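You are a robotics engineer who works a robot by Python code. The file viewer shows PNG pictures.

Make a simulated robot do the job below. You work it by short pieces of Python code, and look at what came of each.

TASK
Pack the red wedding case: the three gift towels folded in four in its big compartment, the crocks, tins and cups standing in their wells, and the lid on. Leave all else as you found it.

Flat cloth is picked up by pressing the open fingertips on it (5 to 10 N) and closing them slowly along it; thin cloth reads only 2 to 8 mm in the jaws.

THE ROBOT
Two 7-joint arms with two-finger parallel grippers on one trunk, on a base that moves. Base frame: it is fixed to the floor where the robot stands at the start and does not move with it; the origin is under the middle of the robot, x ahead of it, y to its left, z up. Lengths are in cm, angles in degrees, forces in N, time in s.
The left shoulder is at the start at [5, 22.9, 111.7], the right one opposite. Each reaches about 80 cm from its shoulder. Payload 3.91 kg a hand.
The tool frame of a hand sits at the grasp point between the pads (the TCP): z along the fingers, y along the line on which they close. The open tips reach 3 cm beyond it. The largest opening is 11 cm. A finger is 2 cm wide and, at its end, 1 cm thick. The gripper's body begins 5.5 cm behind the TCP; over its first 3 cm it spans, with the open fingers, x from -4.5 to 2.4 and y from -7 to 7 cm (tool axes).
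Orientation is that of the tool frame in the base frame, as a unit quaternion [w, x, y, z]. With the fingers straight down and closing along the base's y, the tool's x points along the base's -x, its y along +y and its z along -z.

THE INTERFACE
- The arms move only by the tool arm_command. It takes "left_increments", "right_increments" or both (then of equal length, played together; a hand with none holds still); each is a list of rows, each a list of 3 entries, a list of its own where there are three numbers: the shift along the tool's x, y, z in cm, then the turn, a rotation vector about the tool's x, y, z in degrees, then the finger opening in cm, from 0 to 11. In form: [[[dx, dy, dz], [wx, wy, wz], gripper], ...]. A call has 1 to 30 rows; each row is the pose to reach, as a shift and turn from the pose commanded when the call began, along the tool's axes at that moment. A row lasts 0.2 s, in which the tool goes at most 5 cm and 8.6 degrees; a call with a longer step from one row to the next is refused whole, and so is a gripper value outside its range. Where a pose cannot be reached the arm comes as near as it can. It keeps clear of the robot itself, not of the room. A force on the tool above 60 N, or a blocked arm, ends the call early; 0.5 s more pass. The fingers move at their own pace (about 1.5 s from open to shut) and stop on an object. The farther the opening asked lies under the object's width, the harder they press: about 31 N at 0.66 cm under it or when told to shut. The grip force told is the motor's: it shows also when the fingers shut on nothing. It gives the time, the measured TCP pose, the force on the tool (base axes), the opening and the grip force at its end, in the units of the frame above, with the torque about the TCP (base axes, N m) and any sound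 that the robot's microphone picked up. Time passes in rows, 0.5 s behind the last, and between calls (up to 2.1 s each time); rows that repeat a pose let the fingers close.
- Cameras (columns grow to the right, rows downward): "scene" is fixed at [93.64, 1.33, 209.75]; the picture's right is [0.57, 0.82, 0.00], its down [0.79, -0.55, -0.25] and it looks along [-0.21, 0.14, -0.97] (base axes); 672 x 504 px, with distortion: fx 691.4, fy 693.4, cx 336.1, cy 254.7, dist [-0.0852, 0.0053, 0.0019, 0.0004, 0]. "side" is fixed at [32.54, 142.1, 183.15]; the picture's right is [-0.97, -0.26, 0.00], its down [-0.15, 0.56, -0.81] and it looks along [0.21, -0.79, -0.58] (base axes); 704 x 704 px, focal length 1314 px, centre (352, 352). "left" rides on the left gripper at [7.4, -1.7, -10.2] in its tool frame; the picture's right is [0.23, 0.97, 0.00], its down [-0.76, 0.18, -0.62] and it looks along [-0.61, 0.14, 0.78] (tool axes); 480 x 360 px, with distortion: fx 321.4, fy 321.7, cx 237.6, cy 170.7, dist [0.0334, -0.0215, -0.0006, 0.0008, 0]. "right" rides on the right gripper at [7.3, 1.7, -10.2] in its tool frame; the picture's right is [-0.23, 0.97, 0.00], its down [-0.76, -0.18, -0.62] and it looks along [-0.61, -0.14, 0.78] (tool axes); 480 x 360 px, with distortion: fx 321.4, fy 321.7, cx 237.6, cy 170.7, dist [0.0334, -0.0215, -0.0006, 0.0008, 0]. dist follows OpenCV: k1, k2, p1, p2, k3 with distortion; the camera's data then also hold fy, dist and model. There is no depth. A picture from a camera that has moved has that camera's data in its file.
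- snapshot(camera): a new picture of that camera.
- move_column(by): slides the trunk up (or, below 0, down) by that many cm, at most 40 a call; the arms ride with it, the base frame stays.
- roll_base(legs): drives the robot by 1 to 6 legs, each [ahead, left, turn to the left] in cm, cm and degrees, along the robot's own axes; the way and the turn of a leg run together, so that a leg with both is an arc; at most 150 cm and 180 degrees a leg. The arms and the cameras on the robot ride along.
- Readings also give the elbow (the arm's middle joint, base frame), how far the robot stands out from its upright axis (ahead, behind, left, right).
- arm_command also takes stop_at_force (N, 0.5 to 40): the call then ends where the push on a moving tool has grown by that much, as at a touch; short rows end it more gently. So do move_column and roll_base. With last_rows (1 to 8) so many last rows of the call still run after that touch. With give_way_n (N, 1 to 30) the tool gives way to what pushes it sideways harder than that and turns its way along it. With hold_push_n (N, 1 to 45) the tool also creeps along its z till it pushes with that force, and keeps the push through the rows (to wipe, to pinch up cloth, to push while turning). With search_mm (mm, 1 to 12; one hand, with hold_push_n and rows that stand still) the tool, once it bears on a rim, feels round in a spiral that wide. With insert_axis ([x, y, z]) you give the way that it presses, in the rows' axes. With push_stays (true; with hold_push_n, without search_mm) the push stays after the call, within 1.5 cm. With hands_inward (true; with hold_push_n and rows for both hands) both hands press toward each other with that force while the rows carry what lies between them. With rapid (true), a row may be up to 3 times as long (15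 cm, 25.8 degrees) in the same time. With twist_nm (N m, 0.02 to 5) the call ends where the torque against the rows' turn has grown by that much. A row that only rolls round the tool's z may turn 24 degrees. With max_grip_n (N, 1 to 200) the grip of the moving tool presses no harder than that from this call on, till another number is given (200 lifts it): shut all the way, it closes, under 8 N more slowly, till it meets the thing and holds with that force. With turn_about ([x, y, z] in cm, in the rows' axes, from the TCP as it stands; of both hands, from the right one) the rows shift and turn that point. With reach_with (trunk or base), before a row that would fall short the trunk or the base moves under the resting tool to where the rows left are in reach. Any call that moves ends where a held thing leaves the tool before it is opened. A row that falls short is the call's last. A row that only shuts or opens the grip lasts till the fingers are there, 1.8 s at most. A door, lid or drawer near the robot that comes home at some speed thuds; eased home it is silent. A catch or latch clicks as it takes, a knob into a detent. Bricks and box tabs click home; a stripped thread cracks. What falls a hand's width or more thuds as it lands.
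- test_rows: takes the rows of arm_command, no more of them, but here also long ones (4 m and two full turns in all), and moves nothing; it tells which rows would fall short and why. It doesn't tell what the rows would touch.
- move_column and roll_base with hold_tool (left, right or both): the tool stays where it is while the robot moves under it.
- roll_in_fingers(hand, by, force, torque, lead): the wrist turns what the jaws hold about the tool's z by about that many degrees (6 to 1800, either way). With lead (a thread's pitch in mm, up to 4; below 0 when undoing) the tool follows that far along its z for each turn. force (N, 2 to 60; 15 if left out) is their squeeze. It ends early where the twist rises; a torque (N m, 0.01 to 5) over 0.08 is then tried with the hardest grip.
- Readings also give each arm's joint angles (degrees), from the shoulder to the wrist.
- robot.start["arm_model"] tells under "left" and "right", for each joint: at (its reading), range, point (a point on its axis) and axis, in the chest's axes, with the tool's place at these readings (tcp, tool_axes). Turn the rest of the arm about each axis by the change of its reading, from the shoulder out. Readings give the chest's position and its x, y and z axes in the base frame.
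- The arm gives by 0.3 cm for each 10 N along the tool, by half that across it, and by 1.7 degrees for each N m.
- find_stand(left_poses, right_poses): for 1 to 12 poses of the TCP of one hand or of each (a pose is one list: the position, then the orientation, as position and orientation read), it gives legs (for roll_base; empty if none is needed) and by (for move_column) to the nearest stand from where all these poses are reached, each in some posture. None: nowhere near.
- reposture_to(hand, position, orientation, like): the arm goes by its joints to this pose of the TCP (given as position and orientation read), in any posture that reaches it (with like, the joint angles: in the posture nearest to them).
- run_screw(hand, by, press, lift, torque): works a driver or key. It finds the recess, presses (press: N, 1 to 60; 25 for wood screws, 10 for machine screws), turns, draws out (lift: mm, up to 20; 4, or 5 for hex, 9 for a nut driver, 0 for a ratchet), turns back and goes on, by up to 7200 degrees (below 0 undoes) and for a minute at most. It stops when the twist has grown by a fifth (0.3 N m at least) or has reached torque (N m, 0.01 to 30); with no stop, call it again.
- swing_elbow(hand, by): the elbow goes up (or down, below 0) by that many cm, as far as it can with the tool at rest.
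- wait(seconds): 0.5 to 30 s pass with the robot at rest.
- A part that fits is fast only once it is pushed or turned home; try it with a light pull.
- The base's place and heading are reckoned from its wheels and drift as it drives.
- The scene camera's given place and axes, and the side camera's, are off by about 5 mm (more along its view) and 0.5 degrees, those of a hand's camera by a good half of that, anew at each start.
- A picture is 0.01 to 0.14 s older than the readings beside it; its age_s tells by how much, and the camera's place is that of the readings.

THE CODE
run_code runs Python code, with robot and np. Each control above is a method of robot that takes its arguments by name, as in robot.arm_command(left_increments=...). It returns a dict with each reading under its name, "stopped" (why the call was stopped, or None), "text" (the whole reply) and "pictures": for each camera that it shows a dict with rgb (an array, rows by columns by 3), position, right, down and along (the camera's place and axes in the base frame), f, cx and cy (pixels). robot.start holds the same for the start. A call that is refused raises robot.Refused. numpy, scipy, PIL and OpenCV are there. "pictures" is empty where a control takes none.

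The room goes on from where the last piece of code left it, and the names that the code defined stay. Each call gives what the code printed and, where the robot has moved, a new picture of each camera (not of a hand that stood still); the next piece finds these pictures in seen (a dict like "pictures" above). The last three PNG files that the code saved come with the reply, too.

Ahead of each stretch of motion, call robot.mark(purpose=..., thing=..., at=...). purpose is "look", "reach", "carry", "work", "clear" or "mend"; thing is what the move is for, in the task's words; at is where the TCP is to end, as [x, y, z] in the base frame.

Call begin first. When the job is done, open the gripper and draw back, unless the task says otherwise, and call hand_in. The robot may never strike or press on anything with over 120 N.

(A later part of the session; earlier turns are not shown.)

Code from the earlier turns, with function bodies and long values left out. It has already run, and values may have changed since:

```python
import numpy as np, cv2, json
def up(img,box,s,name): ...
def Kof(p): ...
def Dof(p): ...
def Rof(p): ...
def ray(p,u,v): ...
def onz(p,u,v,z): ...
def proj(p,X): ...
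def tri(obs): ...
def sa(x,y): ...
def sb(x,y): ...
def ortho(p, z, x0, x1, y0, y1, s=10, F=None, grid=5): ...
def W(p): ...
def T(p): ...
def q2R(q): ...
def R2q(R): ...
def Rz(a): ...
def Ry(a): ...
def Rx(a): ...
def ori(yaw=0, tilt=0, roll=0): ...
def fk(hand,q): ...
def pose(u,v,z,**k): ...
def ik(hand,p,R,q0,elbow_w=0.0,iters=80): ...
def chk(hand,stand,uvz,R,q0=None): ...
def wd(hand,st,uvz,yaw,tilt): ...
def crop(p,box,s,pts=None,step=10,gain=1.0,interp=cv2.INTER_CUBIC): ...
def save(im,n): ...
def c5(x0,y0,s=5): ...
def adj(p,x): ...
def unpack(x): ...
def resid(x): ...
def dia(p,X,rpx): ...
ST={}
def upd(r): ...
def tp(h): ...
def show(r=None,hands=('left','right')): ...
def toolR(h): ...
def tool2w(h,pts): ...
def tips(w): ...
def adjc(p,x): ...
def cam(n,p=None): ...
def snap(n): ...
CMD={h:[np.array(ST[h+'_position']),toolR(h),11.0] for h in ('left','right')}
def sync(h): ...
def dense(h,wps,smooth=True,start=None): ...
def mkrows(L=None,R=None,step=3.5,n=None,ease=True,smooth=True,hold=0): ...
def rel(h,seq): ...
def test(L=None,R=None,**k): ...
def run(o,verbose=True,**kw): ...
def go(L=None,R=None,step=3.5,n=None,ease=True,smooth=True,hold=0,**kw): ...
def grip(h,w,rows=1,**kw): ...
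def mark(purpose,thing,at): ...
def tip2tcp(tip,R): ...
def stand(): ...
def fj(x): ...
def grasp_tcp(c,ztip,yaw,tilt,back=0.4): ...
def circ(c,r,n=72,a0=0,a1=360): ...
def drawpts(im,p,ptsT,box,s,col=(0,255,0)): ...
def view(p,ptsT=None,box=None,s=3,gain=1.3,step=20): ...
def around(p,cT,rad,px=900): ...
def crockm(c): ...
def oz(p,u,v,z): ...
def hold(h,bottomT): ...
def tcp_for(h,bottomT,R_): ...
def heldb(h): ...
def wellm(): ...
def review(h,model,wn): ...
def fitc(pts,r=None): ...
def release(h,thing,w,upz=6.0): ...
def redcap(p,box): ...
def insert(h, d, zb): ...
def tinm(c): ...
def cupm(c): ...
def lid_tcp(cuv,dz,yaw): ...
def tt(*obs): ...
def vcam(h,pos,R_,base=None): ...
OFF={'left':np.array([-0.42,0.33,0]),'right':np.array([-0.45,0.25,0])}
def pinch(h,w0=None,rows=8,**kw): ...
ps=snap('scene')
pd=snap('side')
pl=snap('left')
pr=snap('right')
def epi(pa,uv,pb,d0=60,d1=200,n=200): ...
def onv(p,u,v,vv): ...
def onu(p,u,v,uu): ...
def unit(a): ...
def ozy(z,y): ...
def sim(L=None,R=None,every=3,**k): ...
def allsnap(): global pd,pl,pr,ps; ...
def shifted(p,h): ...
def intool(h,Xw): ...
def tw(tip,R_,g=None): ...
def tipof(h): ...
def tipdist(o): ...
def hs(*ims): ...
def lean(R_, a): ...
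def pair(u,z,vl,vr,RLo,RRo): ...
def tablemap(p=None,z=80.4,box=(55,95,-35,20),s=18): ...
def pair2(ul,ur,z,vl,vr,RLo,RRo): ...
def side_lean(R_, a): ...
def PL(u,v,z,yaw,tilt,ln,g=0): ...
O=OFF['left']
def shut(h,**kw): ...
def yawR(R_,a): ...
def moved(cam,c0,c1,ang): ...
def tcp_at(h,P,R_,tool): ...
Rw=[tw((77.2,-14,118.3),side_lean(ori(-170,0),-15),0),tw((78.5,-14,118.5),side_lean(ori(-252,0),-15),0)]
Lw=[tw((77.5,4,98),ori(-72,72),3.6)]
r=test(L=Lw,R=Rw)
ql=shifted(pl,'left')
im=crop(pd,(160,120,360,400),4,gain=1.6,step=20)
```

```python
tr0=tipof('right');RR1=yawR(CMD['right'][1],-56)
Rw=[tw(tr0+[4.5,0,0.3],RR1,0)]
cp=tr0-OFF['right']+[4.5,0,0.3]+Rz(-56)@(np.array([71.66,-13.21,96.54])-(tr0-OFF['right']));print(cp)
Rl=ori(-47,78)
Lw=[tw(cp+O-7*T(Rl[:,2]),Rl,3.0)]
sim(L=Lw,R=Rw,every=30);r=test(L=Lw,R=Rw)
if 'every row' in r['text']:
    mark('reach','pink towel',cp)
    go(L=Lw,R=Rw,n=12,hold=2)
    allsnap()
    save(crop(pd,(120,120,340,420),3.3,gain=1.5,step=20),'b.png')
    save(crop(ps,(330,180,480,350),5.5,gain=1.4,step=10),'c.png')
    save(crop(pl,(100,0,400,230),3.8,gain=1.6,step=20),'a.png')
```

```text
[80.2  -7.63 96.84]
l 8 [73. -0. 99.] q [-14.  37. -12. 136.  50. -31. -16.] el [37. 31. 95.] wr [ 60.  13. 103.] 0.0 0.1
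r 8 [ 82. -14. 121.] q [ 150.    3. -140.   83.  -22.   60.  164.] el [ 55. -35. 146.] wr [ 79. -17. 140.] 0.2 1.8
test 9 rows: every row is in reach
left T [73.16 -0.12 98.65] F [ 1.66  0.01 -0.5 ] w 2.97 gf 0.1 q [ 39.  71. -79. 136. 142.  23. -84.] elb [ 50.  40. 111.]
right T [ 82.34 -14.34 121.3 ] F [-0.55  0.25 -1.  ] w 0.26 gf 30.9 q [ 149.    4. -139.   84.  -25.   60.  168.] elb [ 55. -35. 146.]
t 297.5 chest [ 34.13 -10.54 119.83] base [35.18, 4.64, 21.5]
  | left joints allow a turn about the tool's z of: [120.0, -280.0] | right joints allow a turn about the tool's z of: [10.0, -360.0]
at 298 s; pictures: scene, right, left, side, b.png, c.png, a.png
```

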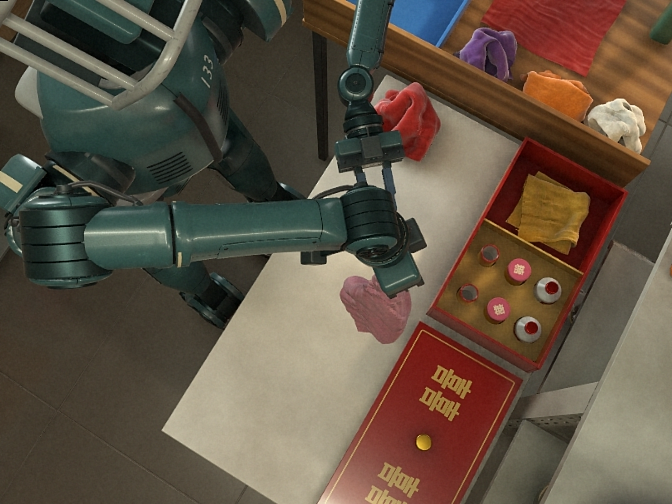

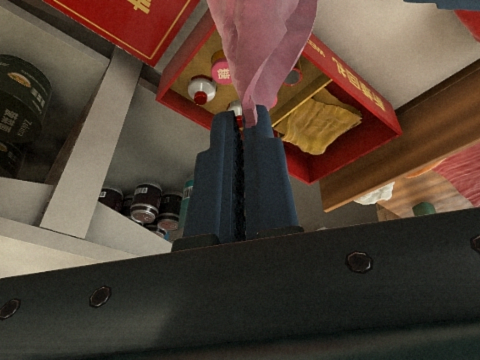

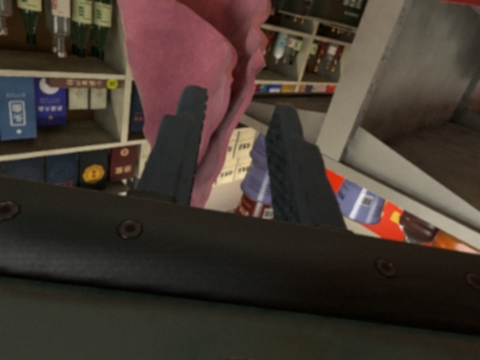

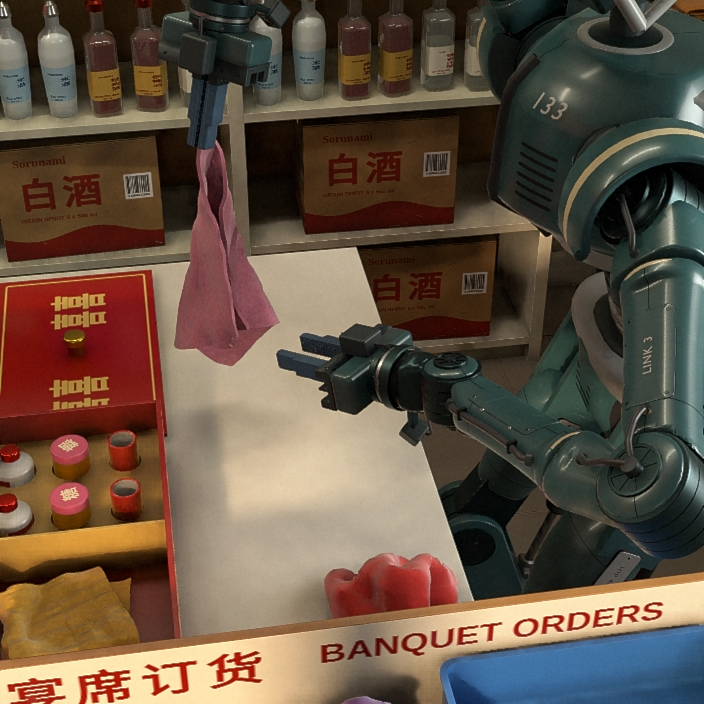

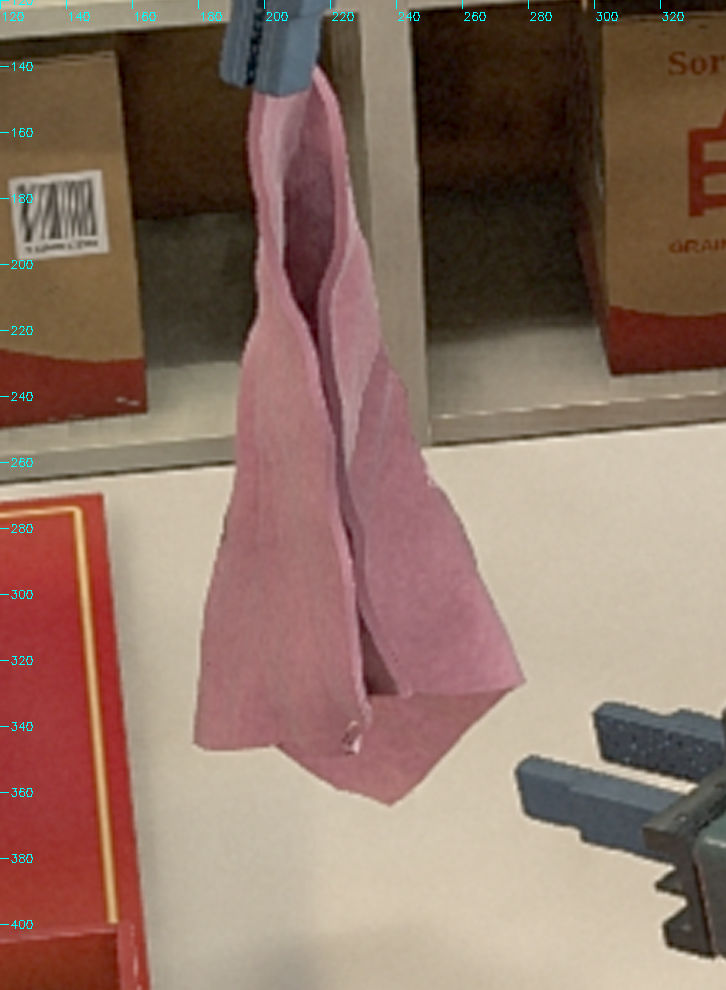

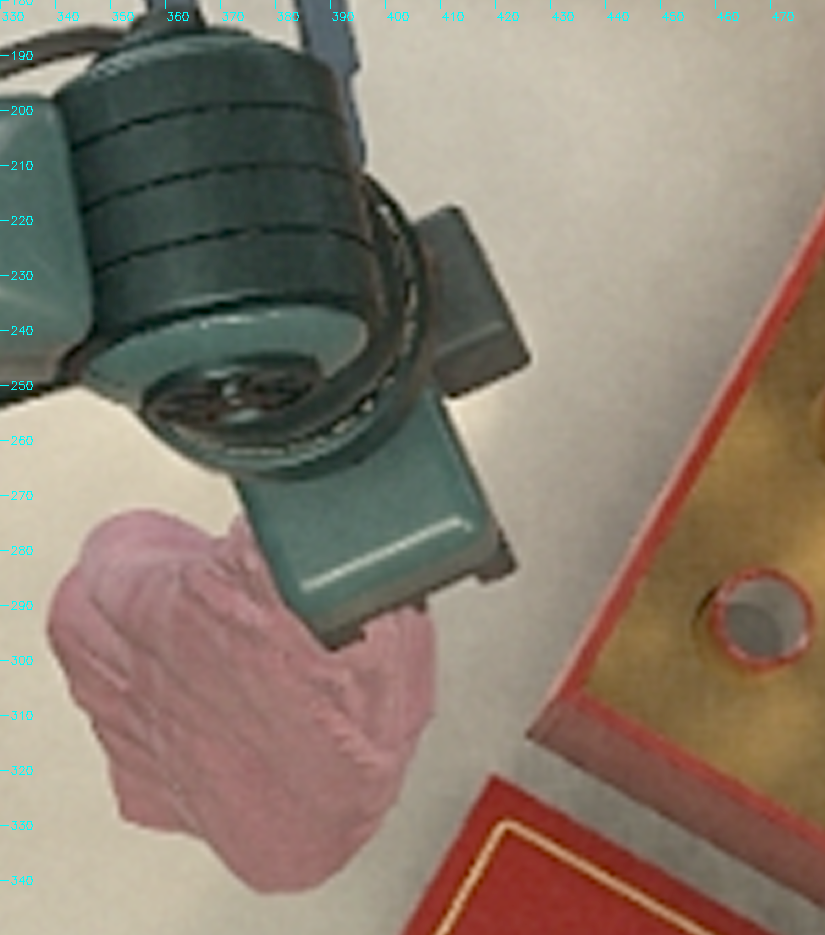

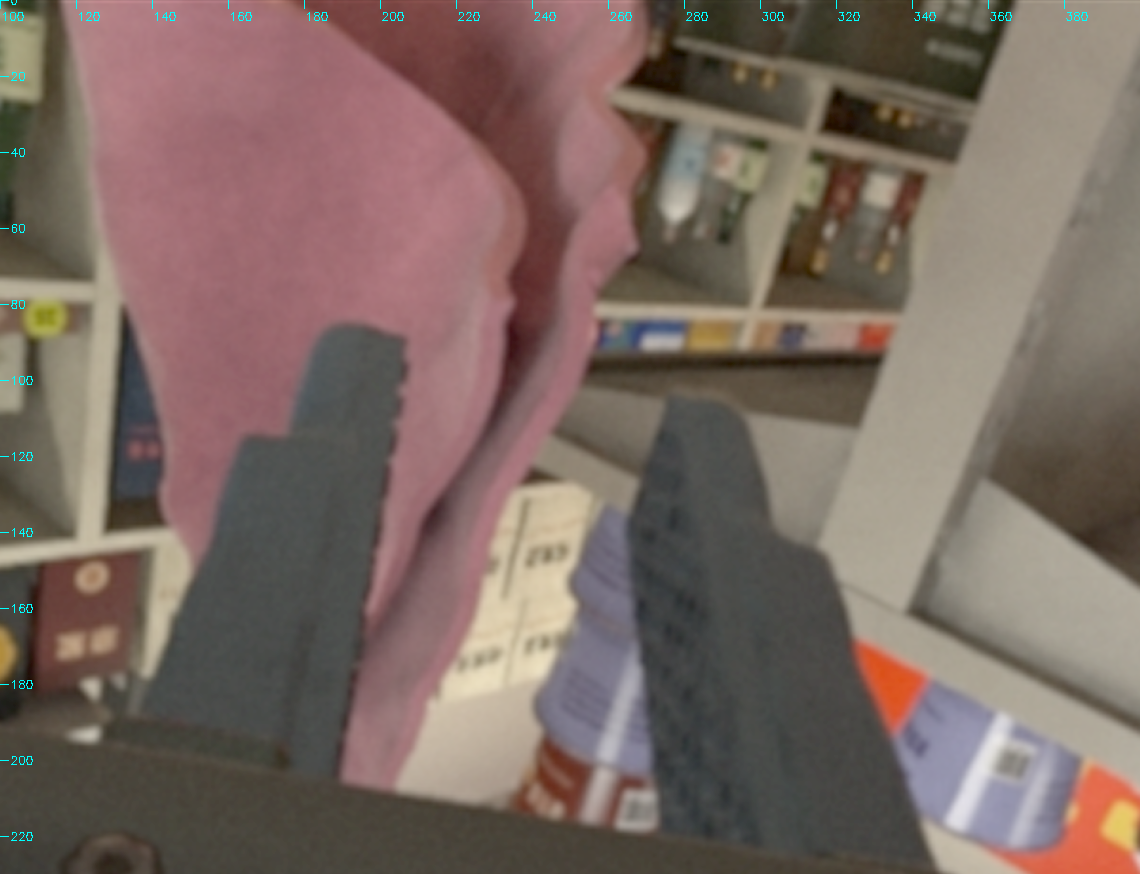

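```python
allsnap()
save(crop(pd,(170,270,300,380),7,gain=1.5,step=10),'b.png')
save(crop(pl,(180,0,320,130),7,gain=1.7,step=10),'a.png')
```

```text
at 300 s; pictures: b.png, a.png
```

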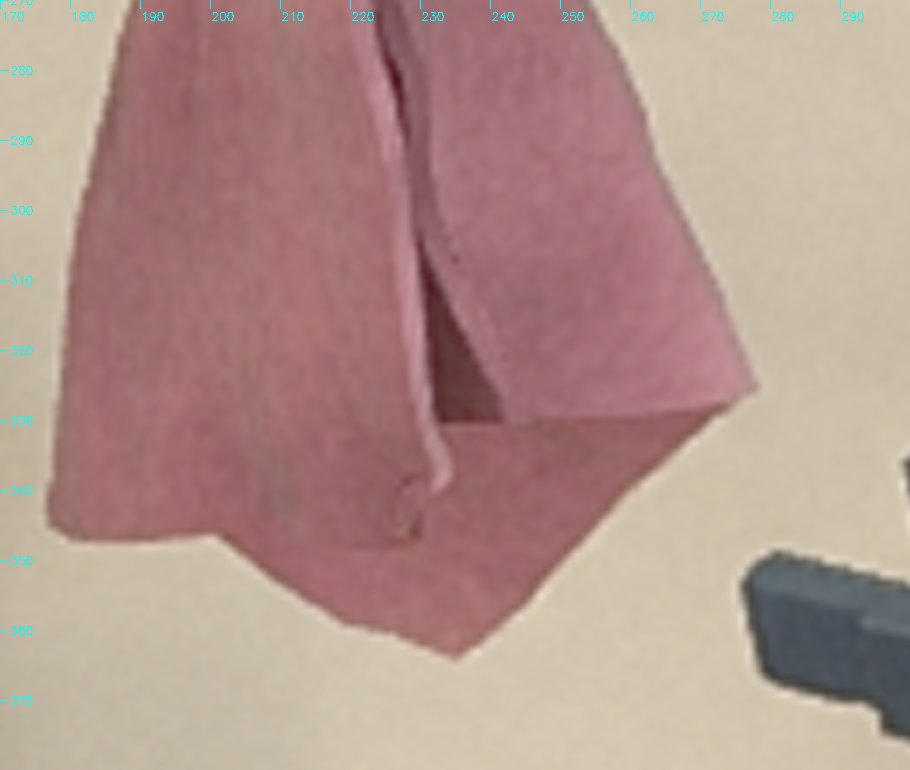

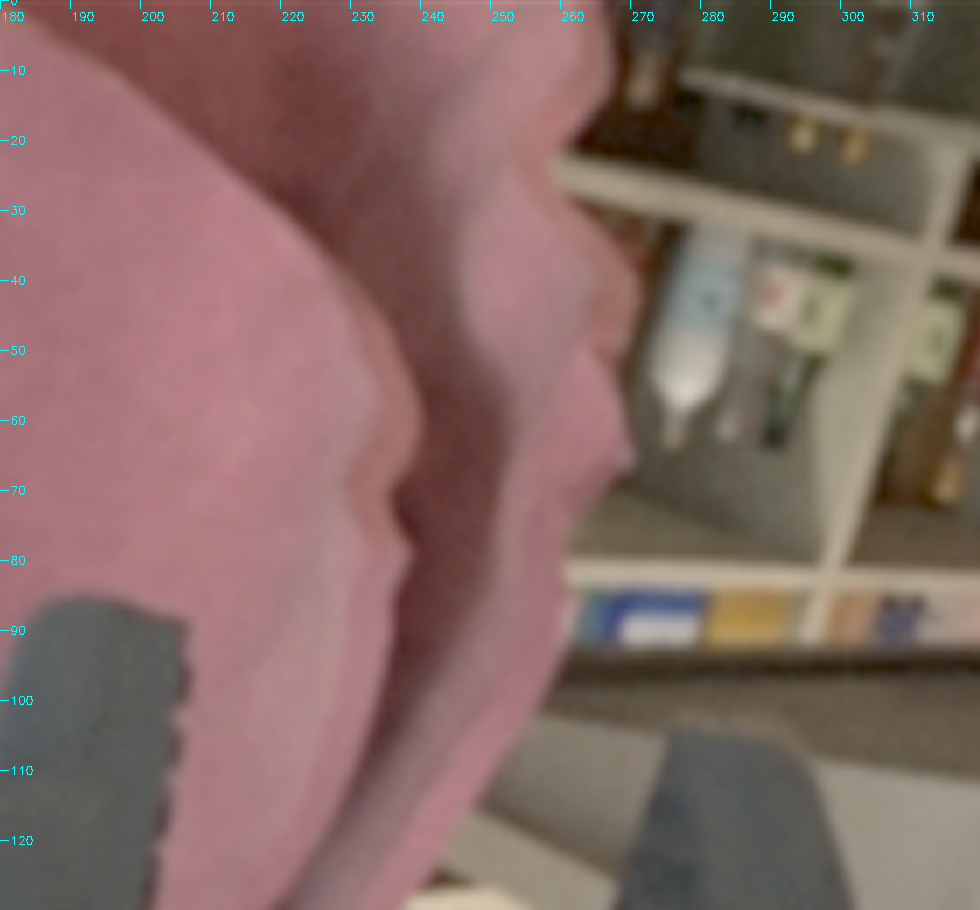

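```python
ql=shifted(pl,'left')
for a,b in [((229,346),(268,50)),((233,338),(268,65)),((242,330),(237,77)),((228,290),(250,110))]:
    print(tt((pd,*a),(ql,*b)))
print(tt((pd,210,347),(ql,265,8)))
print(tipof('right')-OFF['right'])
print(intool('left',tt((pd,229,346),(ql,268,50))[0]))
```

```text
(array([81.93, -7.25, 96.04]), [0.55, 0.55])
(array([81.57, -6.89, 97.08]), [0.82, 0.82])
(array([80.28, -7.79, 97.89]), [0.41, 0.41])
(array([ 82.27,  -8.86, 101.43]), [1.79, 1.79])
(array([ 84.03, -10.23,  93.83]), [0.75, 0.75])
[ 83.42 -14.17 118.4 ]
[ 0.32  1.47 10.98]
at 300 s; pictures: none, as the robot has not moved
```

```python
def fingerpts(h,off=None):
    off=OFF[h] if off is None else off
    w=ST[h+'_grip_width']/2;R_=toolR(h);P=[]
    for s in (-1,1):
        for x,y in ((-1,w),(1,w),(1,w+1),(-1,w+1)):
            for z in (3,1):P.append(tp(h)-off+T(R_@np.array([x,s*y,z])))
    return np.array(P)
box=(260,320,340,390)
im=crop(pd,box,11,gain=1.5,step=10);drawpts(im,pd,fingerpts('left'),box,11)
im=cv2.dilate(np.where((im==(0,255,0)).all(2)[...,None],im,0).astype(np.uint8),np.ones((3,3)))|im
save(im,'a.png')
```

```text
at 300 s; pictures: a.png
```

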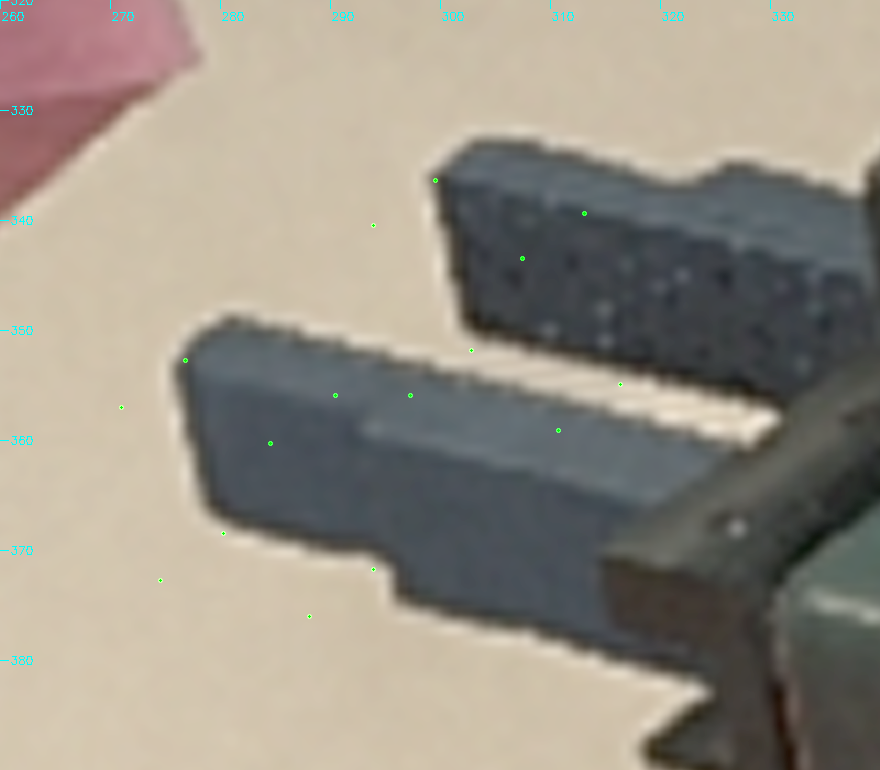

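```python
dx,dy=-5.3,4.8
for a,b in [((229,346),(268,50)),((233,338),(268,65)),((242,330),(237,77)),((210,347),(265,8))]:
    X,res=tt((pd,a[0]+dx,a[1]+dy),(ql,*b));print(X,res,intool('left',X))
```

```text
[82.41 -7.31 95.8 ] [0.18, 0.18] [ 0.47  1.78 11.39]
[82.03 -6.94 96.85] [0.45, 0.45] [-0.44  1.76 10.66]
[80.71 -7.81 97.68] [0.02, 0.02] [-1.19  0.19 10.23]
[ 84.54 -10.35  93.54] [0.38, 0.38] [ 1.91  1.27 15.46]
at 300 s; pictures: none, as the robot has not moved
```

```python
p0=T(CMD['left'][0]);R_=CMD['left'][1]
def tl_(v): return p0+T(R_@np.array(v,float))
Lw=[(tl_((2.4,2.1,5)),R_,3.0),(tl_((2.6,2.15,9.8)),R_,3.0),(tl_((1.4,2.15,10.6)),R_,3.0),(tl_((0.0,2.15,10.7)),R_,3.0)]
r=test(L=Lw)
mark('reach','pink towel',Lw[-1][0])
go(L=Lw,step=1.5)
allsnap()
save(crop(pd,(160,250,320,400),6,gain=1.5,step=10),'b.png')
save(crop(pl,(130,0,350,200),5,gain=1.7,step=10),'a.png')
```

```text
test 5 rows: every row is in reach
left T [81.85 -6.37 96.36] F [ 1.52 -0.04 -0.5 ] w 2.97 gf 0.0 q [ 53.  52. -86. 117. 152.  23. -89.] elb [ 58.  34. 107.]
t 302.6 chest [ 34.12 -10.55 119.83] base [35.18, 4.64, 21.5]
  | left joints allow a turn about the tool's z of: [130.0, -270.0]
at 303 s; pictures: scene, left, side, b.png, a.png
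```

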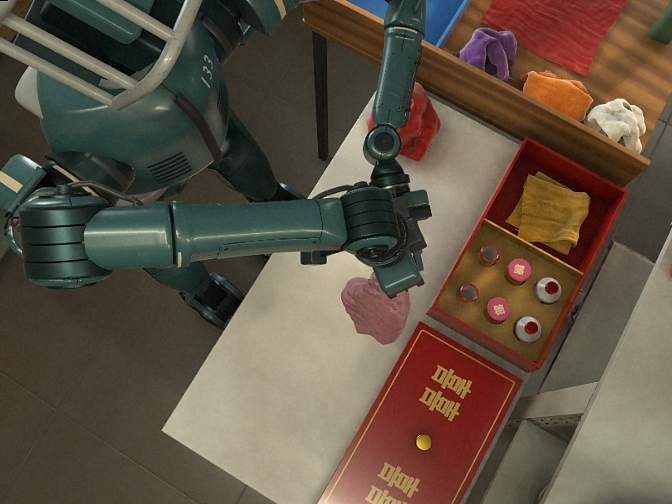

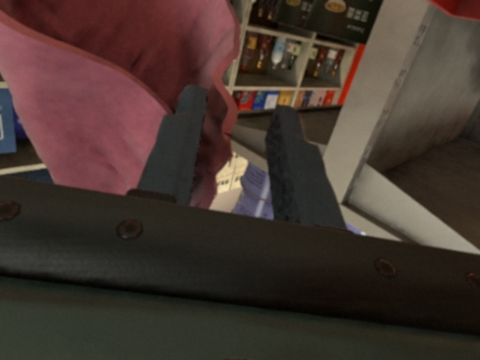

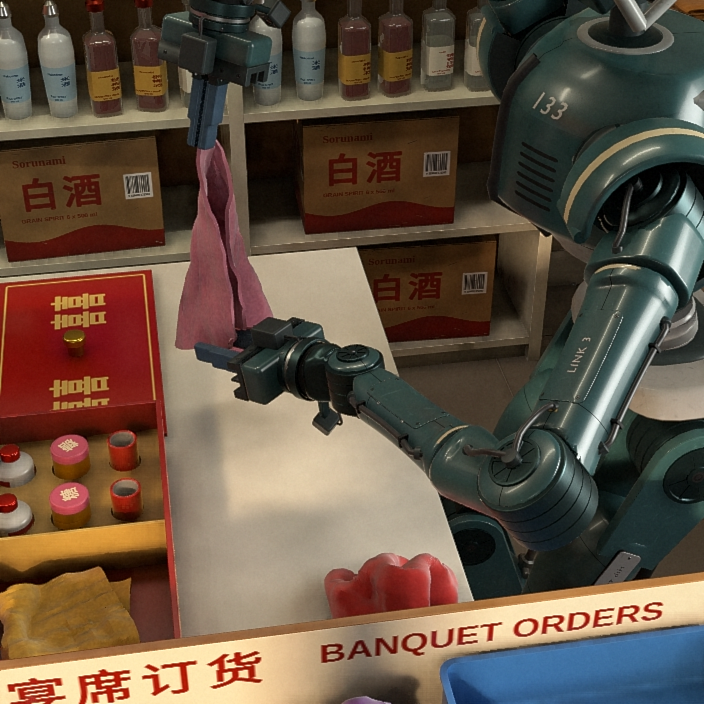

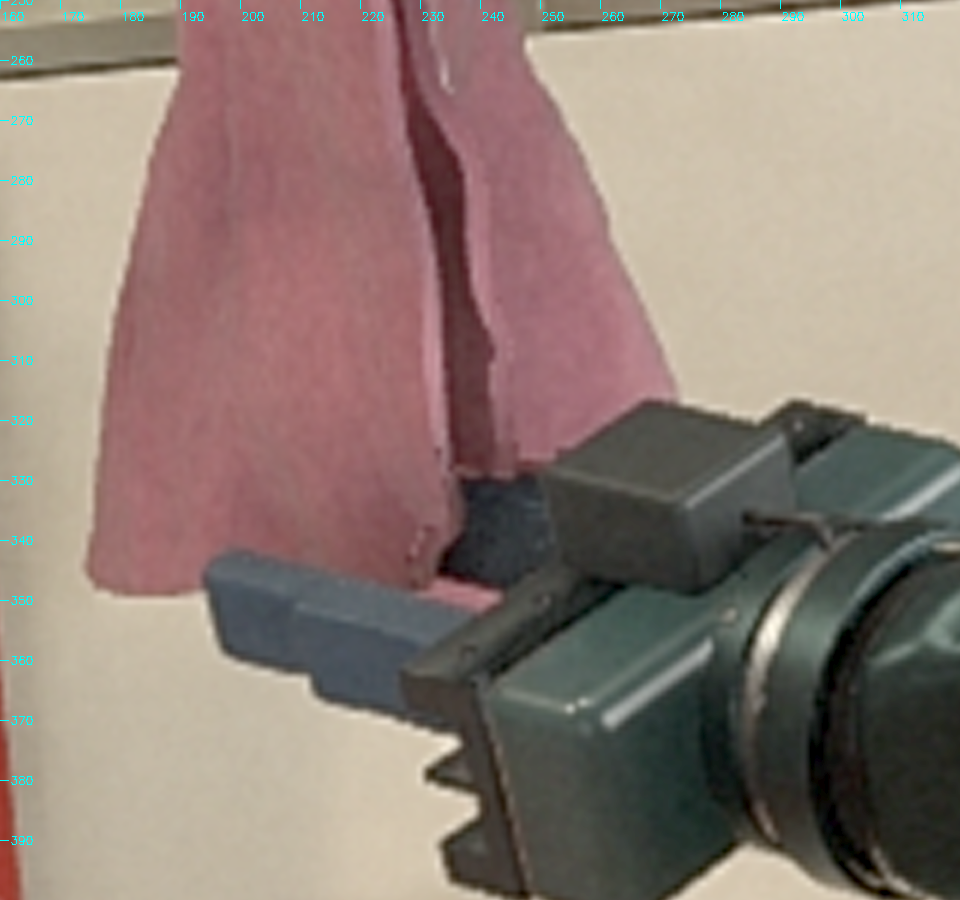

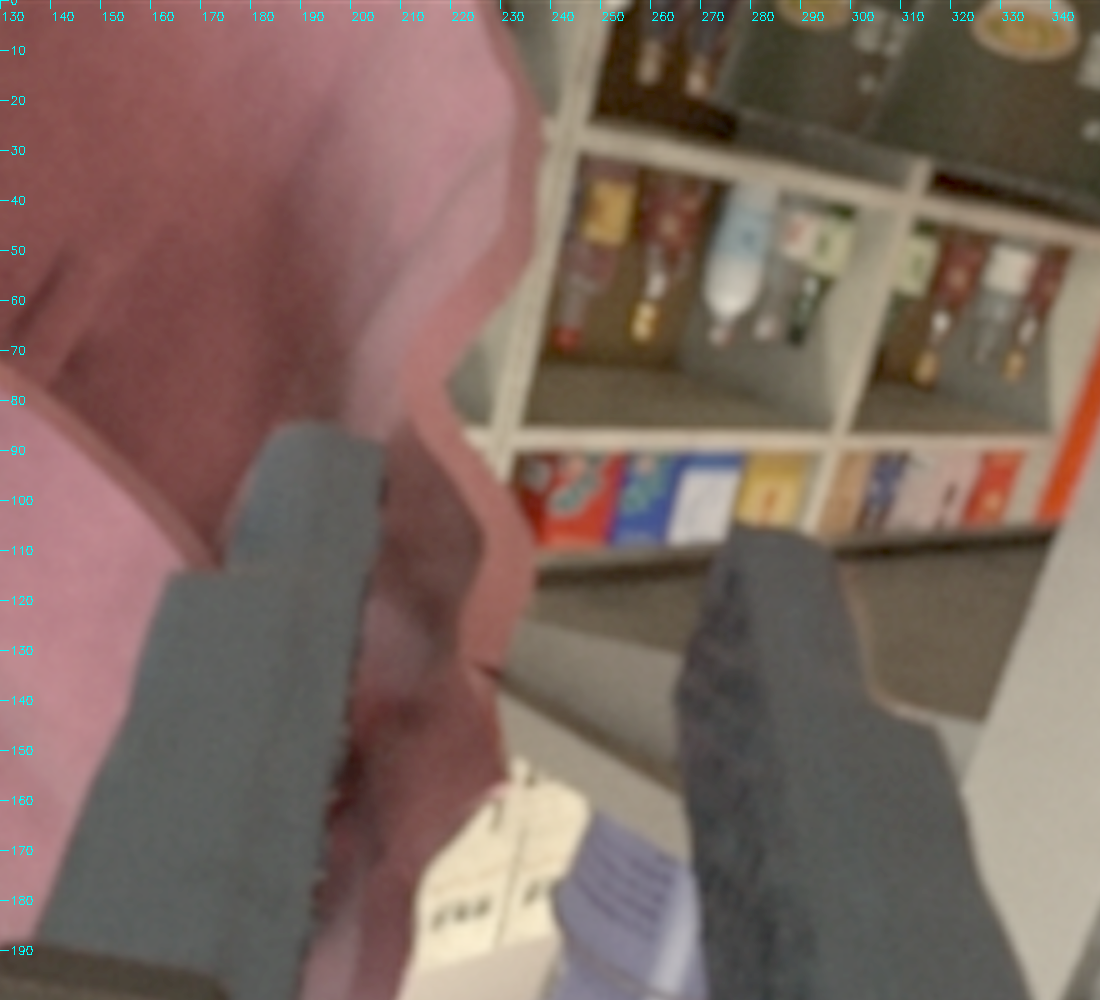

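```python
p0=T(CMD['left'][0]);R_=CMD['left'][1]
p1=tl_((0,-0.3,0.1))
run({'left':[(W(p1),R_,2.4),(W(p1),R_,0.0),(W(p1),R_,0.0)]},max_grip_n=200)
allsnap()
save(crop(pl,(130,0,350,200),4,gain=1.7,step=10),'a.png')
print(tipof('left'),tipof('right'),np.linalg.norm(tipof('left')-tipof('right')))
```

```text
left T [81.72 -6.62 96.36] F [ 1.61 -0.08 -0.4 ] w 0.31 gf 31.7 q [ 53.  51. -86. 117. 152.  24. -89.] elb [ 58.  34. 107.]
t 304.7 chest [ 34.13 -10.54 119.83] base [35.18, 4.64, 21.5]
  | left joints allow a turn about the tool's z of: [130.0, -280.0]
[83.71 -8.77 95.73] [ 82.96 -13.91 118.39] 23.248182024839966
at 305 s; pictures: scene, left, side, a.png
```

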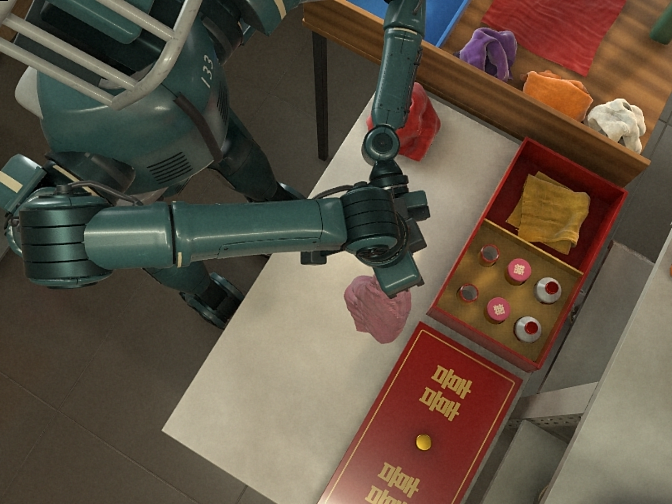

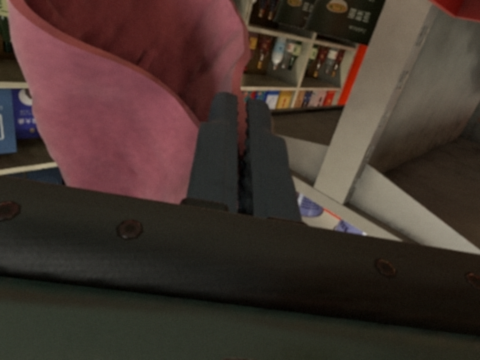

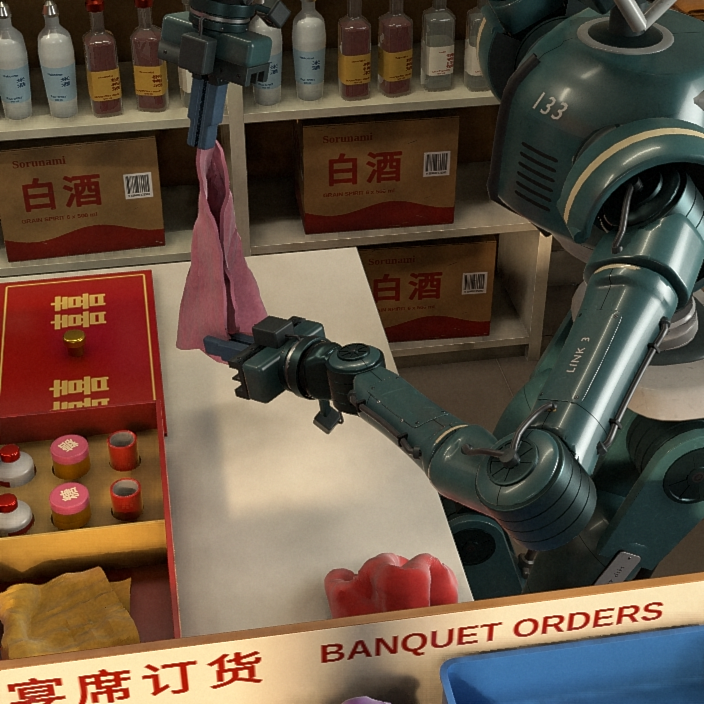

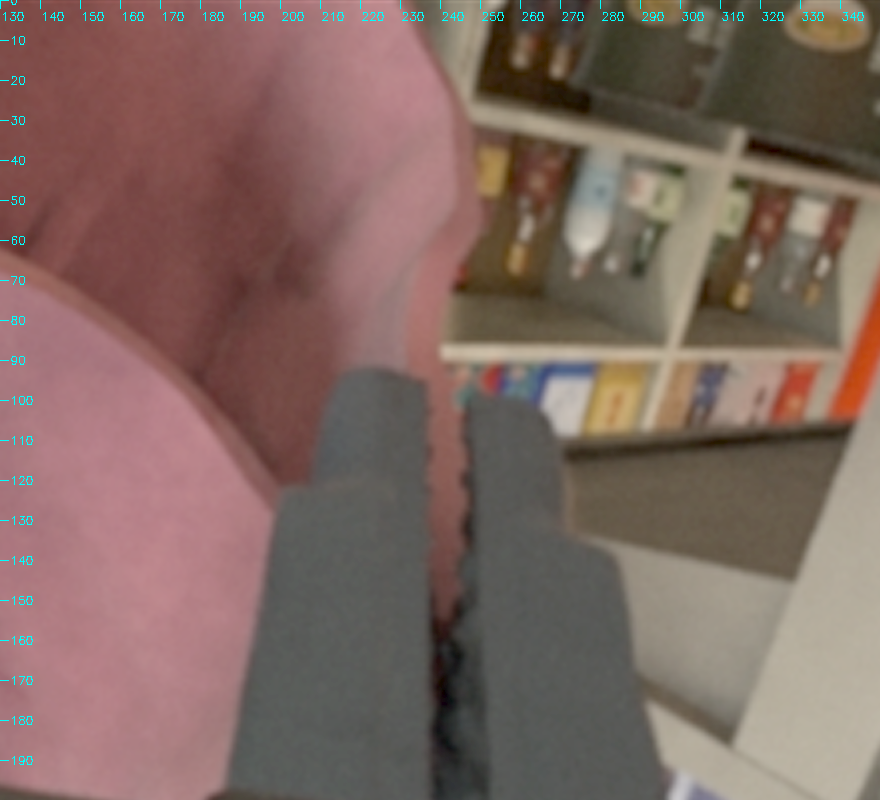

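```python
RLs=ori(-90,24);RRs=ori(90,40)
Lw=[tw((81,-2,103),ori(-72,62),0),tw((73,2.6,107.5),ori(-88,38),0),tw((66,3.4,107),RLs,0)]
Rw=[tw((80,-15,116.5),yawR(side_lean(ori(-252,0),-24),-32),0),tw((73,-15.8,111),ori(86,34),0),tw((66,-16.2,107),RRs,0)]
print(tipdist(mkrows(Lw,Rw,step=3)))
def two(u,z,ln,vl=3.4,vr=-16.2,g=0,tl=24,tr=40,yl=-90,yr=90): return tw((u,vl,z),lean(ori(yl,tl),ln),g),tw((u,vr,z),lean(ori(yr,tr),ln),g)
lay=[two(64.5,104.5,0),two(67,101.5,0),two(72,97,0),two(78.5,92,0),two(84,88,0),two(79,90,5),two(74,88.8,15),two(70,85.6,22),two(67.5,82,25)]
sim(L=Lw+[a for a,b in lay],R=Rw+[b for a,b in lay],every=3)
r=test(L=Lw+[a for a,b in lay],R=Rw+[b for a,b in lay])
```

```text
[22.6 21.6 20.6 19.8 19.1 18.7 18.3 18.1 18.3 18.6 18.8 19.1 19.4 19.6]
l 2 [ 81.  -2. 101.] q [  95.   59. -121.  119.  128.    5.  -48.] el [ 59.  37. 120.] wr [ 72.  13. 108.] 0.0 0.1
l 5 [ 79.   2. 106.] q [ 64.  66. -64. 117. 110. -47. -36.] el [ 55.  39. 114.] wr [ 75.  17. 117.] 0.0 0.0
l 8 [ 73.   4. 110.] q [ 71.  66. -58. 123. 111. -74. -31.] el [ 55.  39. 116.] wr [ 72.  16. 125.] 0.0 0.0
l 11 [ 65.   5. 107.] q [ 83.  70. -70. 139. 106. -78. -17.] el [ 54.  40. 119.] wr [ 65.  12. 125.] 0.2 0.4
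l 14 [ 72.   5. 100.] q [ 74.  64. -77. 125.  95. -72. -28.] el [ 57.  38. 116.] wr [ 72.  12. 117.] 0.0 0.0
l 17 [81.  5. 93.] q [ 69.  53. -80. 102.  92. -68. -42.] el [ 61.  35. 113.] wr [ 81.  12. 111.] 0.0 0.0
l 20 [78.  5. 93.] q [ 67.  57. -81. 111.  85. -62. -37.] el [ 59.  36. 113.] wr [ 77.  12. 110.] 0.0 0.0
l 23 [69.  5. 88.] q [ 51.  68. -85. 135.  42. -49. -16.] el [ 52.  40. 112.] wr [ 63.  12. 104.] 0.0 0.0
l 25 [66.  5. 84.] q [ 40.  68. -86. 135.  24. -46.  -9.] el [ 50.  40. 110.] wr [ 59.  12. 100.] 0.0 0.0
r 2 [ 81. -15. 121.] q [ 148.   13. -134.   92.  -30.   55.  158.] el [ 55. -40. 145.] wr [ 77. -20. 139.] 0.1 0.6
r 5 [ 78. -16. 118.] q [ 142.   26. -127.  103.  -38.   50.  150.] el [ 56. -47. 142.] wr [ 75. -24. 135.] 0.0 0.2
r 8 [ 73. -17. 113.] q [ 133.   39. -122.  116.  -42.   45.  144.] el [ 56. -53. 136.] wr [ 72. -28. 129.] 0.0 0.1
r 11 [ 65. -18. 107.] q [ 127.   49. -127.  135.  -57.   32.  149.] el [ 55. -57. 132.] wr [ 65. -30. 122.] 0.1 0.3
r 14 [ 72. -18.  99.] q [ 104.   46. -118.  119.  -65.   35.  142.] el [ 59. -56. 124.] wr [ 72. -30. 114.] 0.0 0.1
r 17 [ 81. -18.  93.] q [  83.   38. -103.   94.  -64.   43.  126.] el [ 62. -53. 116.] wr [ 81. -30. 107.] 0.0 0.0
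r 20 [ 78. -18.  92.] q [  83.   42. -105.  103.  -75.   37.  133.] el [ 61. -54. 116.] wr [ 77. -30. 107.] 0.0 0.0
r 23 [ 69. -18.  88.] q [  10.   36.  -37.  125. -130.   64.  128.] el [ 43. -51.  95.] wr [ 64. -30. 101.] 0.0 0.0
r 25 [ 67. -18.  84.] q [  -1.   35.  -36.  125. -136.   57.  121.] el [ 38. -50.  94.] wr [ 60. -30.  97.] 0.0 0.1
test 26 rows: right hand would fall short: row 23 (row 23: joint 3 at its end (1 is at the shoulder); short by 2.1 cm and 3.0 degrees; another posture of the arm reaches the last pose; with reach_with the robot looks for a place from which the rows are in reach)
at 306 s; pictures: scene, side
```

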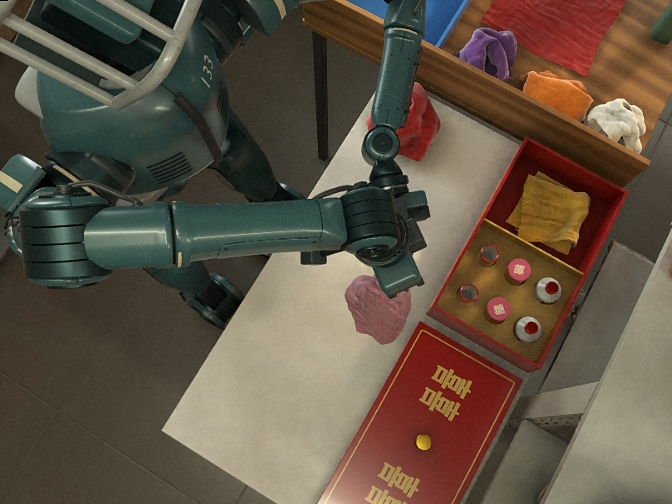

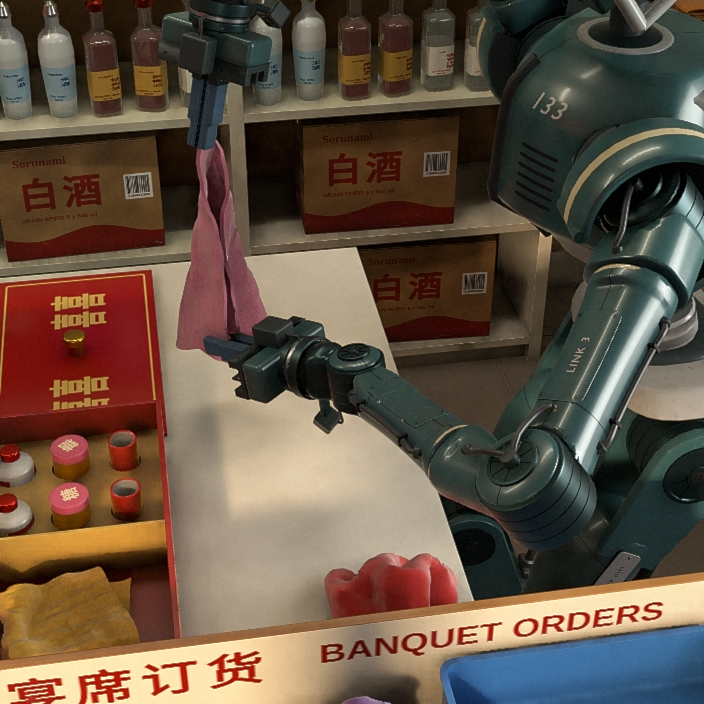

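```python
Lw=[tw((81,-2,103),ori(-72,62),0),tw((74,2.6,107.5),ori(-88,38),0),tw((68,3.4,107.5),RLs,0)]
Rw=[tw((80,-15,116.5),yawR(side_lean(ori(-252,0),-24),-32),0),tw((74,-15.8,111),ori(86,34),0),tw((68,-16.2,107.5),RRs,0)]
mark('work','pink towel',Lw[-1][0])
go(L=Lw,R=Rw,step=2.6,hold=2)
allsnap()
save(crop(pd,(220,160,460,480),3,gain=1.5,step=20),'b.png')
save(crop(ps,(240,140,420,330),5,gain=1.4,step=10),'c.png')
```

```text
left T [ 68.1    4.6  110.03] F [-0.12 -0.5  -0.3 ] w 0.31 gf 31.2 q [ 133.   63. -121.  131.  121.  -64.  -29.] elb [ 53.  38. 130.]
right T [ 67.93 -18.18 109.65] F [-0.67 -0.02 -2.  ] w 0.26 gf 31.6 q [ 137.   42. -134.  128.  -35.   32.  132.] elb [ 54. -54. 136.]
t 309.3 chest [ 34.12 -10.55 119.83] base [35.18, 4.64, 21.5]
  | left joints allow a turn about the tool's z of: [150.0, -210.0] | right joints allow a turn about the tool's z of: [60.0, -330.0]
at 310 s; pictures: scene, right, left, side, b.png, c.png
```

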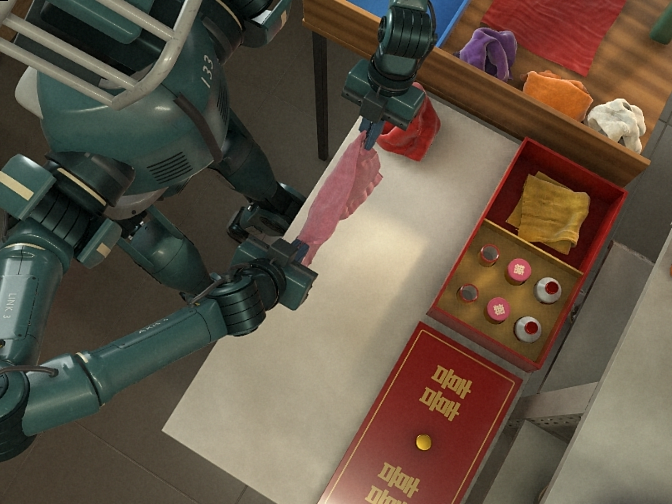

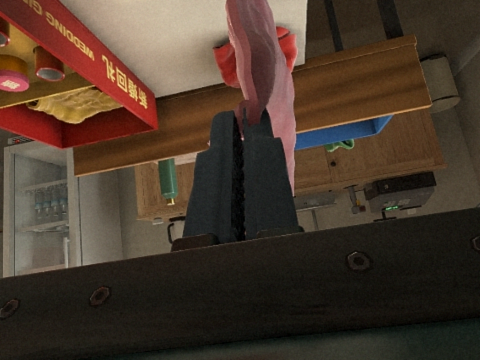

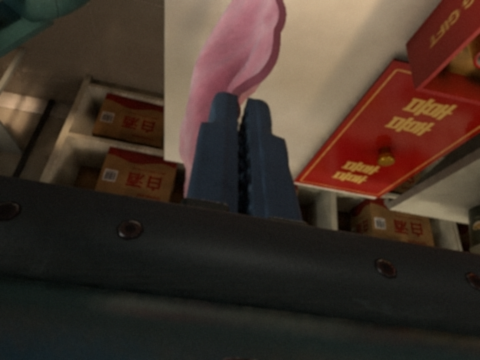

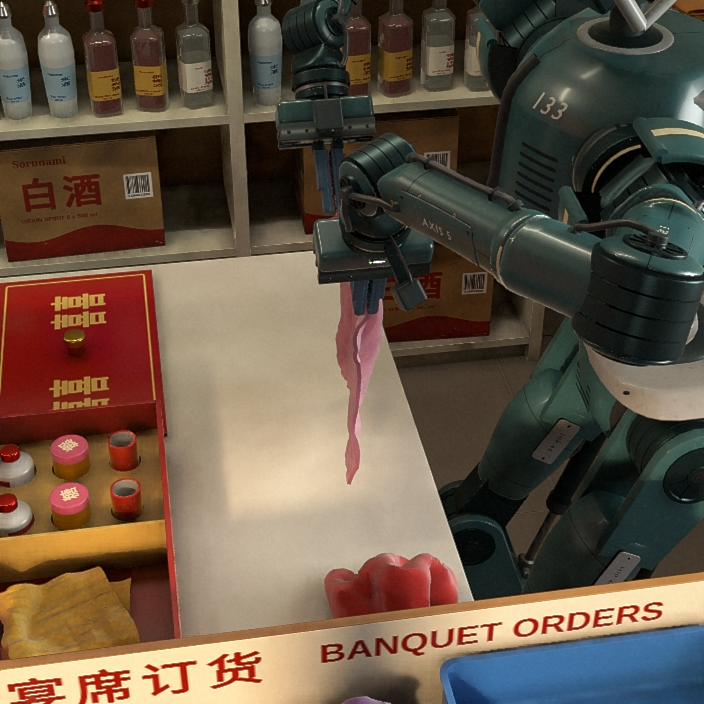

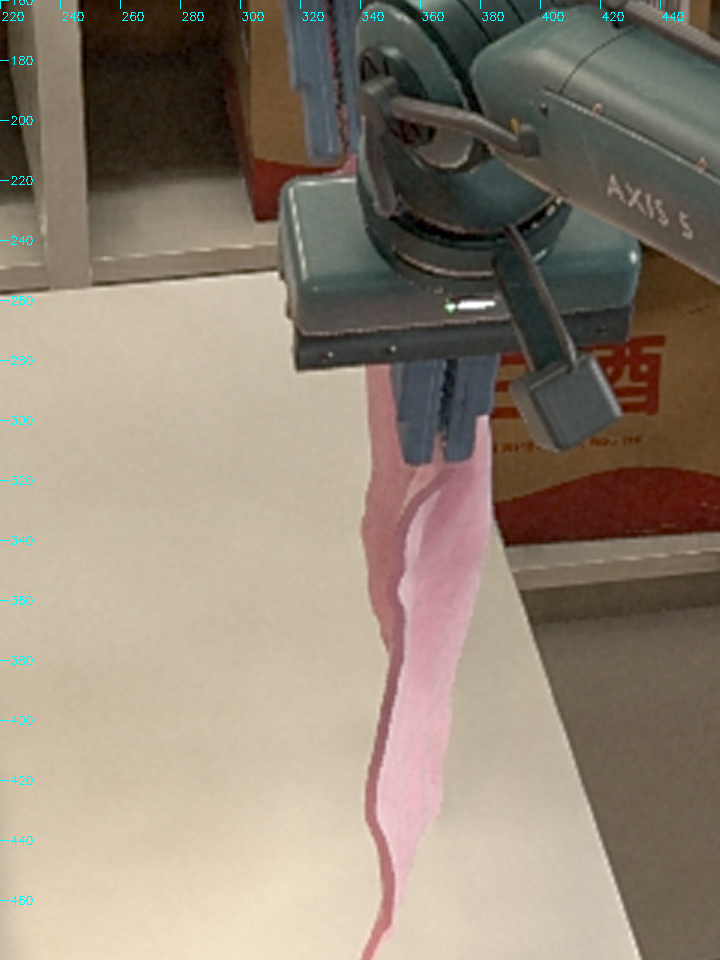

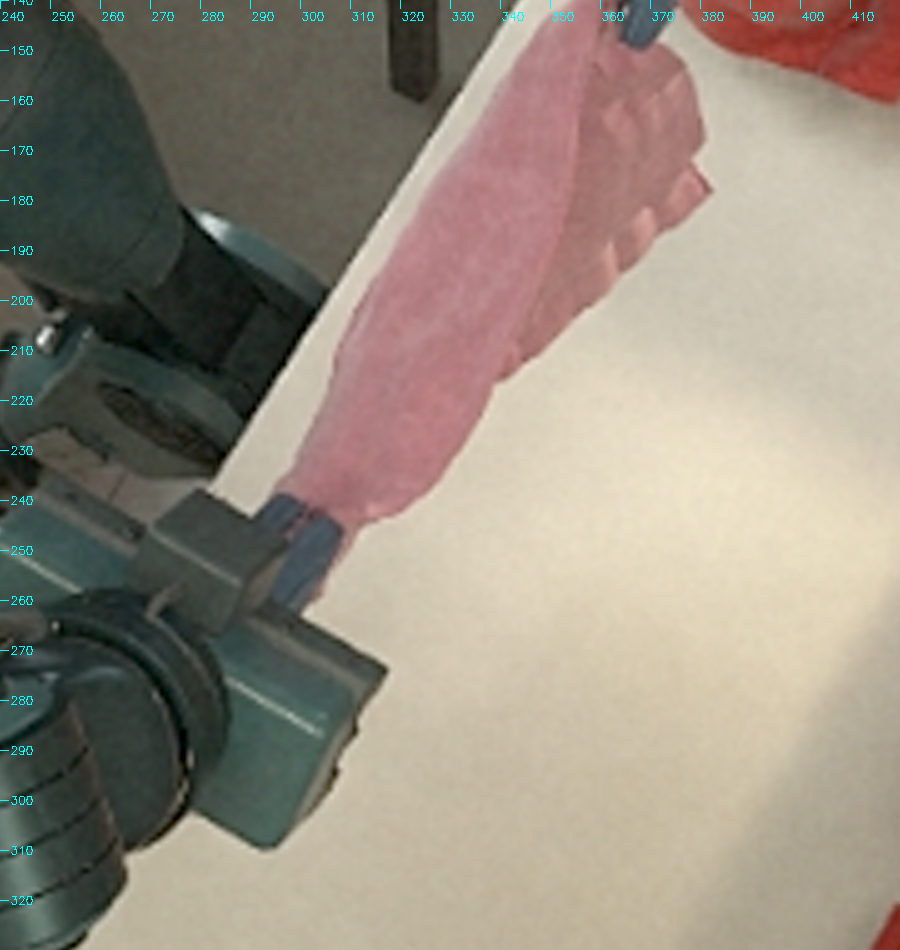

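```python
go(L=[tw((67,4.6,107),RLs,0)],R=[tw((67,-18.0,107),RRs,0)],n=6,ease=False,stop_at_force=3)
print(tipof('left'),tipof('right'),np.linalg.norm(tipof('left')-tipof('right')))
allsnap()
save(crop(pd,(260,160,460,520),2.8,gain=1.5,step=20),'b.png')
save(crop(ps,(240,110,420,310),5,gain=1.4,step=10),'c.png')
```

```text
STOPPED: stopped in row 6 (left hand): the force on the tool changed by as much as was asked; the commanded pose now lies on the row's line, as far along as the tool got
left T [ 67.27   5.58 109.61] F [-0.42 -3.33 -0.6 ] w 0.31 gf 31.0 q [ 133.   66. -122.  133.  120.  -65.  -30.] elb [ 52.  39. 129.]
right T [ 67.07 -19.64 109.29] F [-0.72  2.53 -1.6 ] w 0.26 gf 31.0 q [ 134.   48. -131.  130.  -42.   36.  136.] elb [ 53. -57. 134.]
t 312.5 chest [ 34.11 -10.53 119.76] base [35.19, 4.64, 21.5]
  | left joints allow a turn about the tool's z of: [140.0, -210.0] | right joints allow a turn about the tool's z of: [60.0, -330.0] | stopped in row 6 (left hand): the force on the tool changed by as much as was asked; the commanded pose now lies on the row's line, as far along as the tool got
[ 67.24   4.36 106.87] [ 67.06 -17.72 106.99] 22.084719603791385
at 313 s; pictures: scene, right, left, side, b.png, c.png
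```

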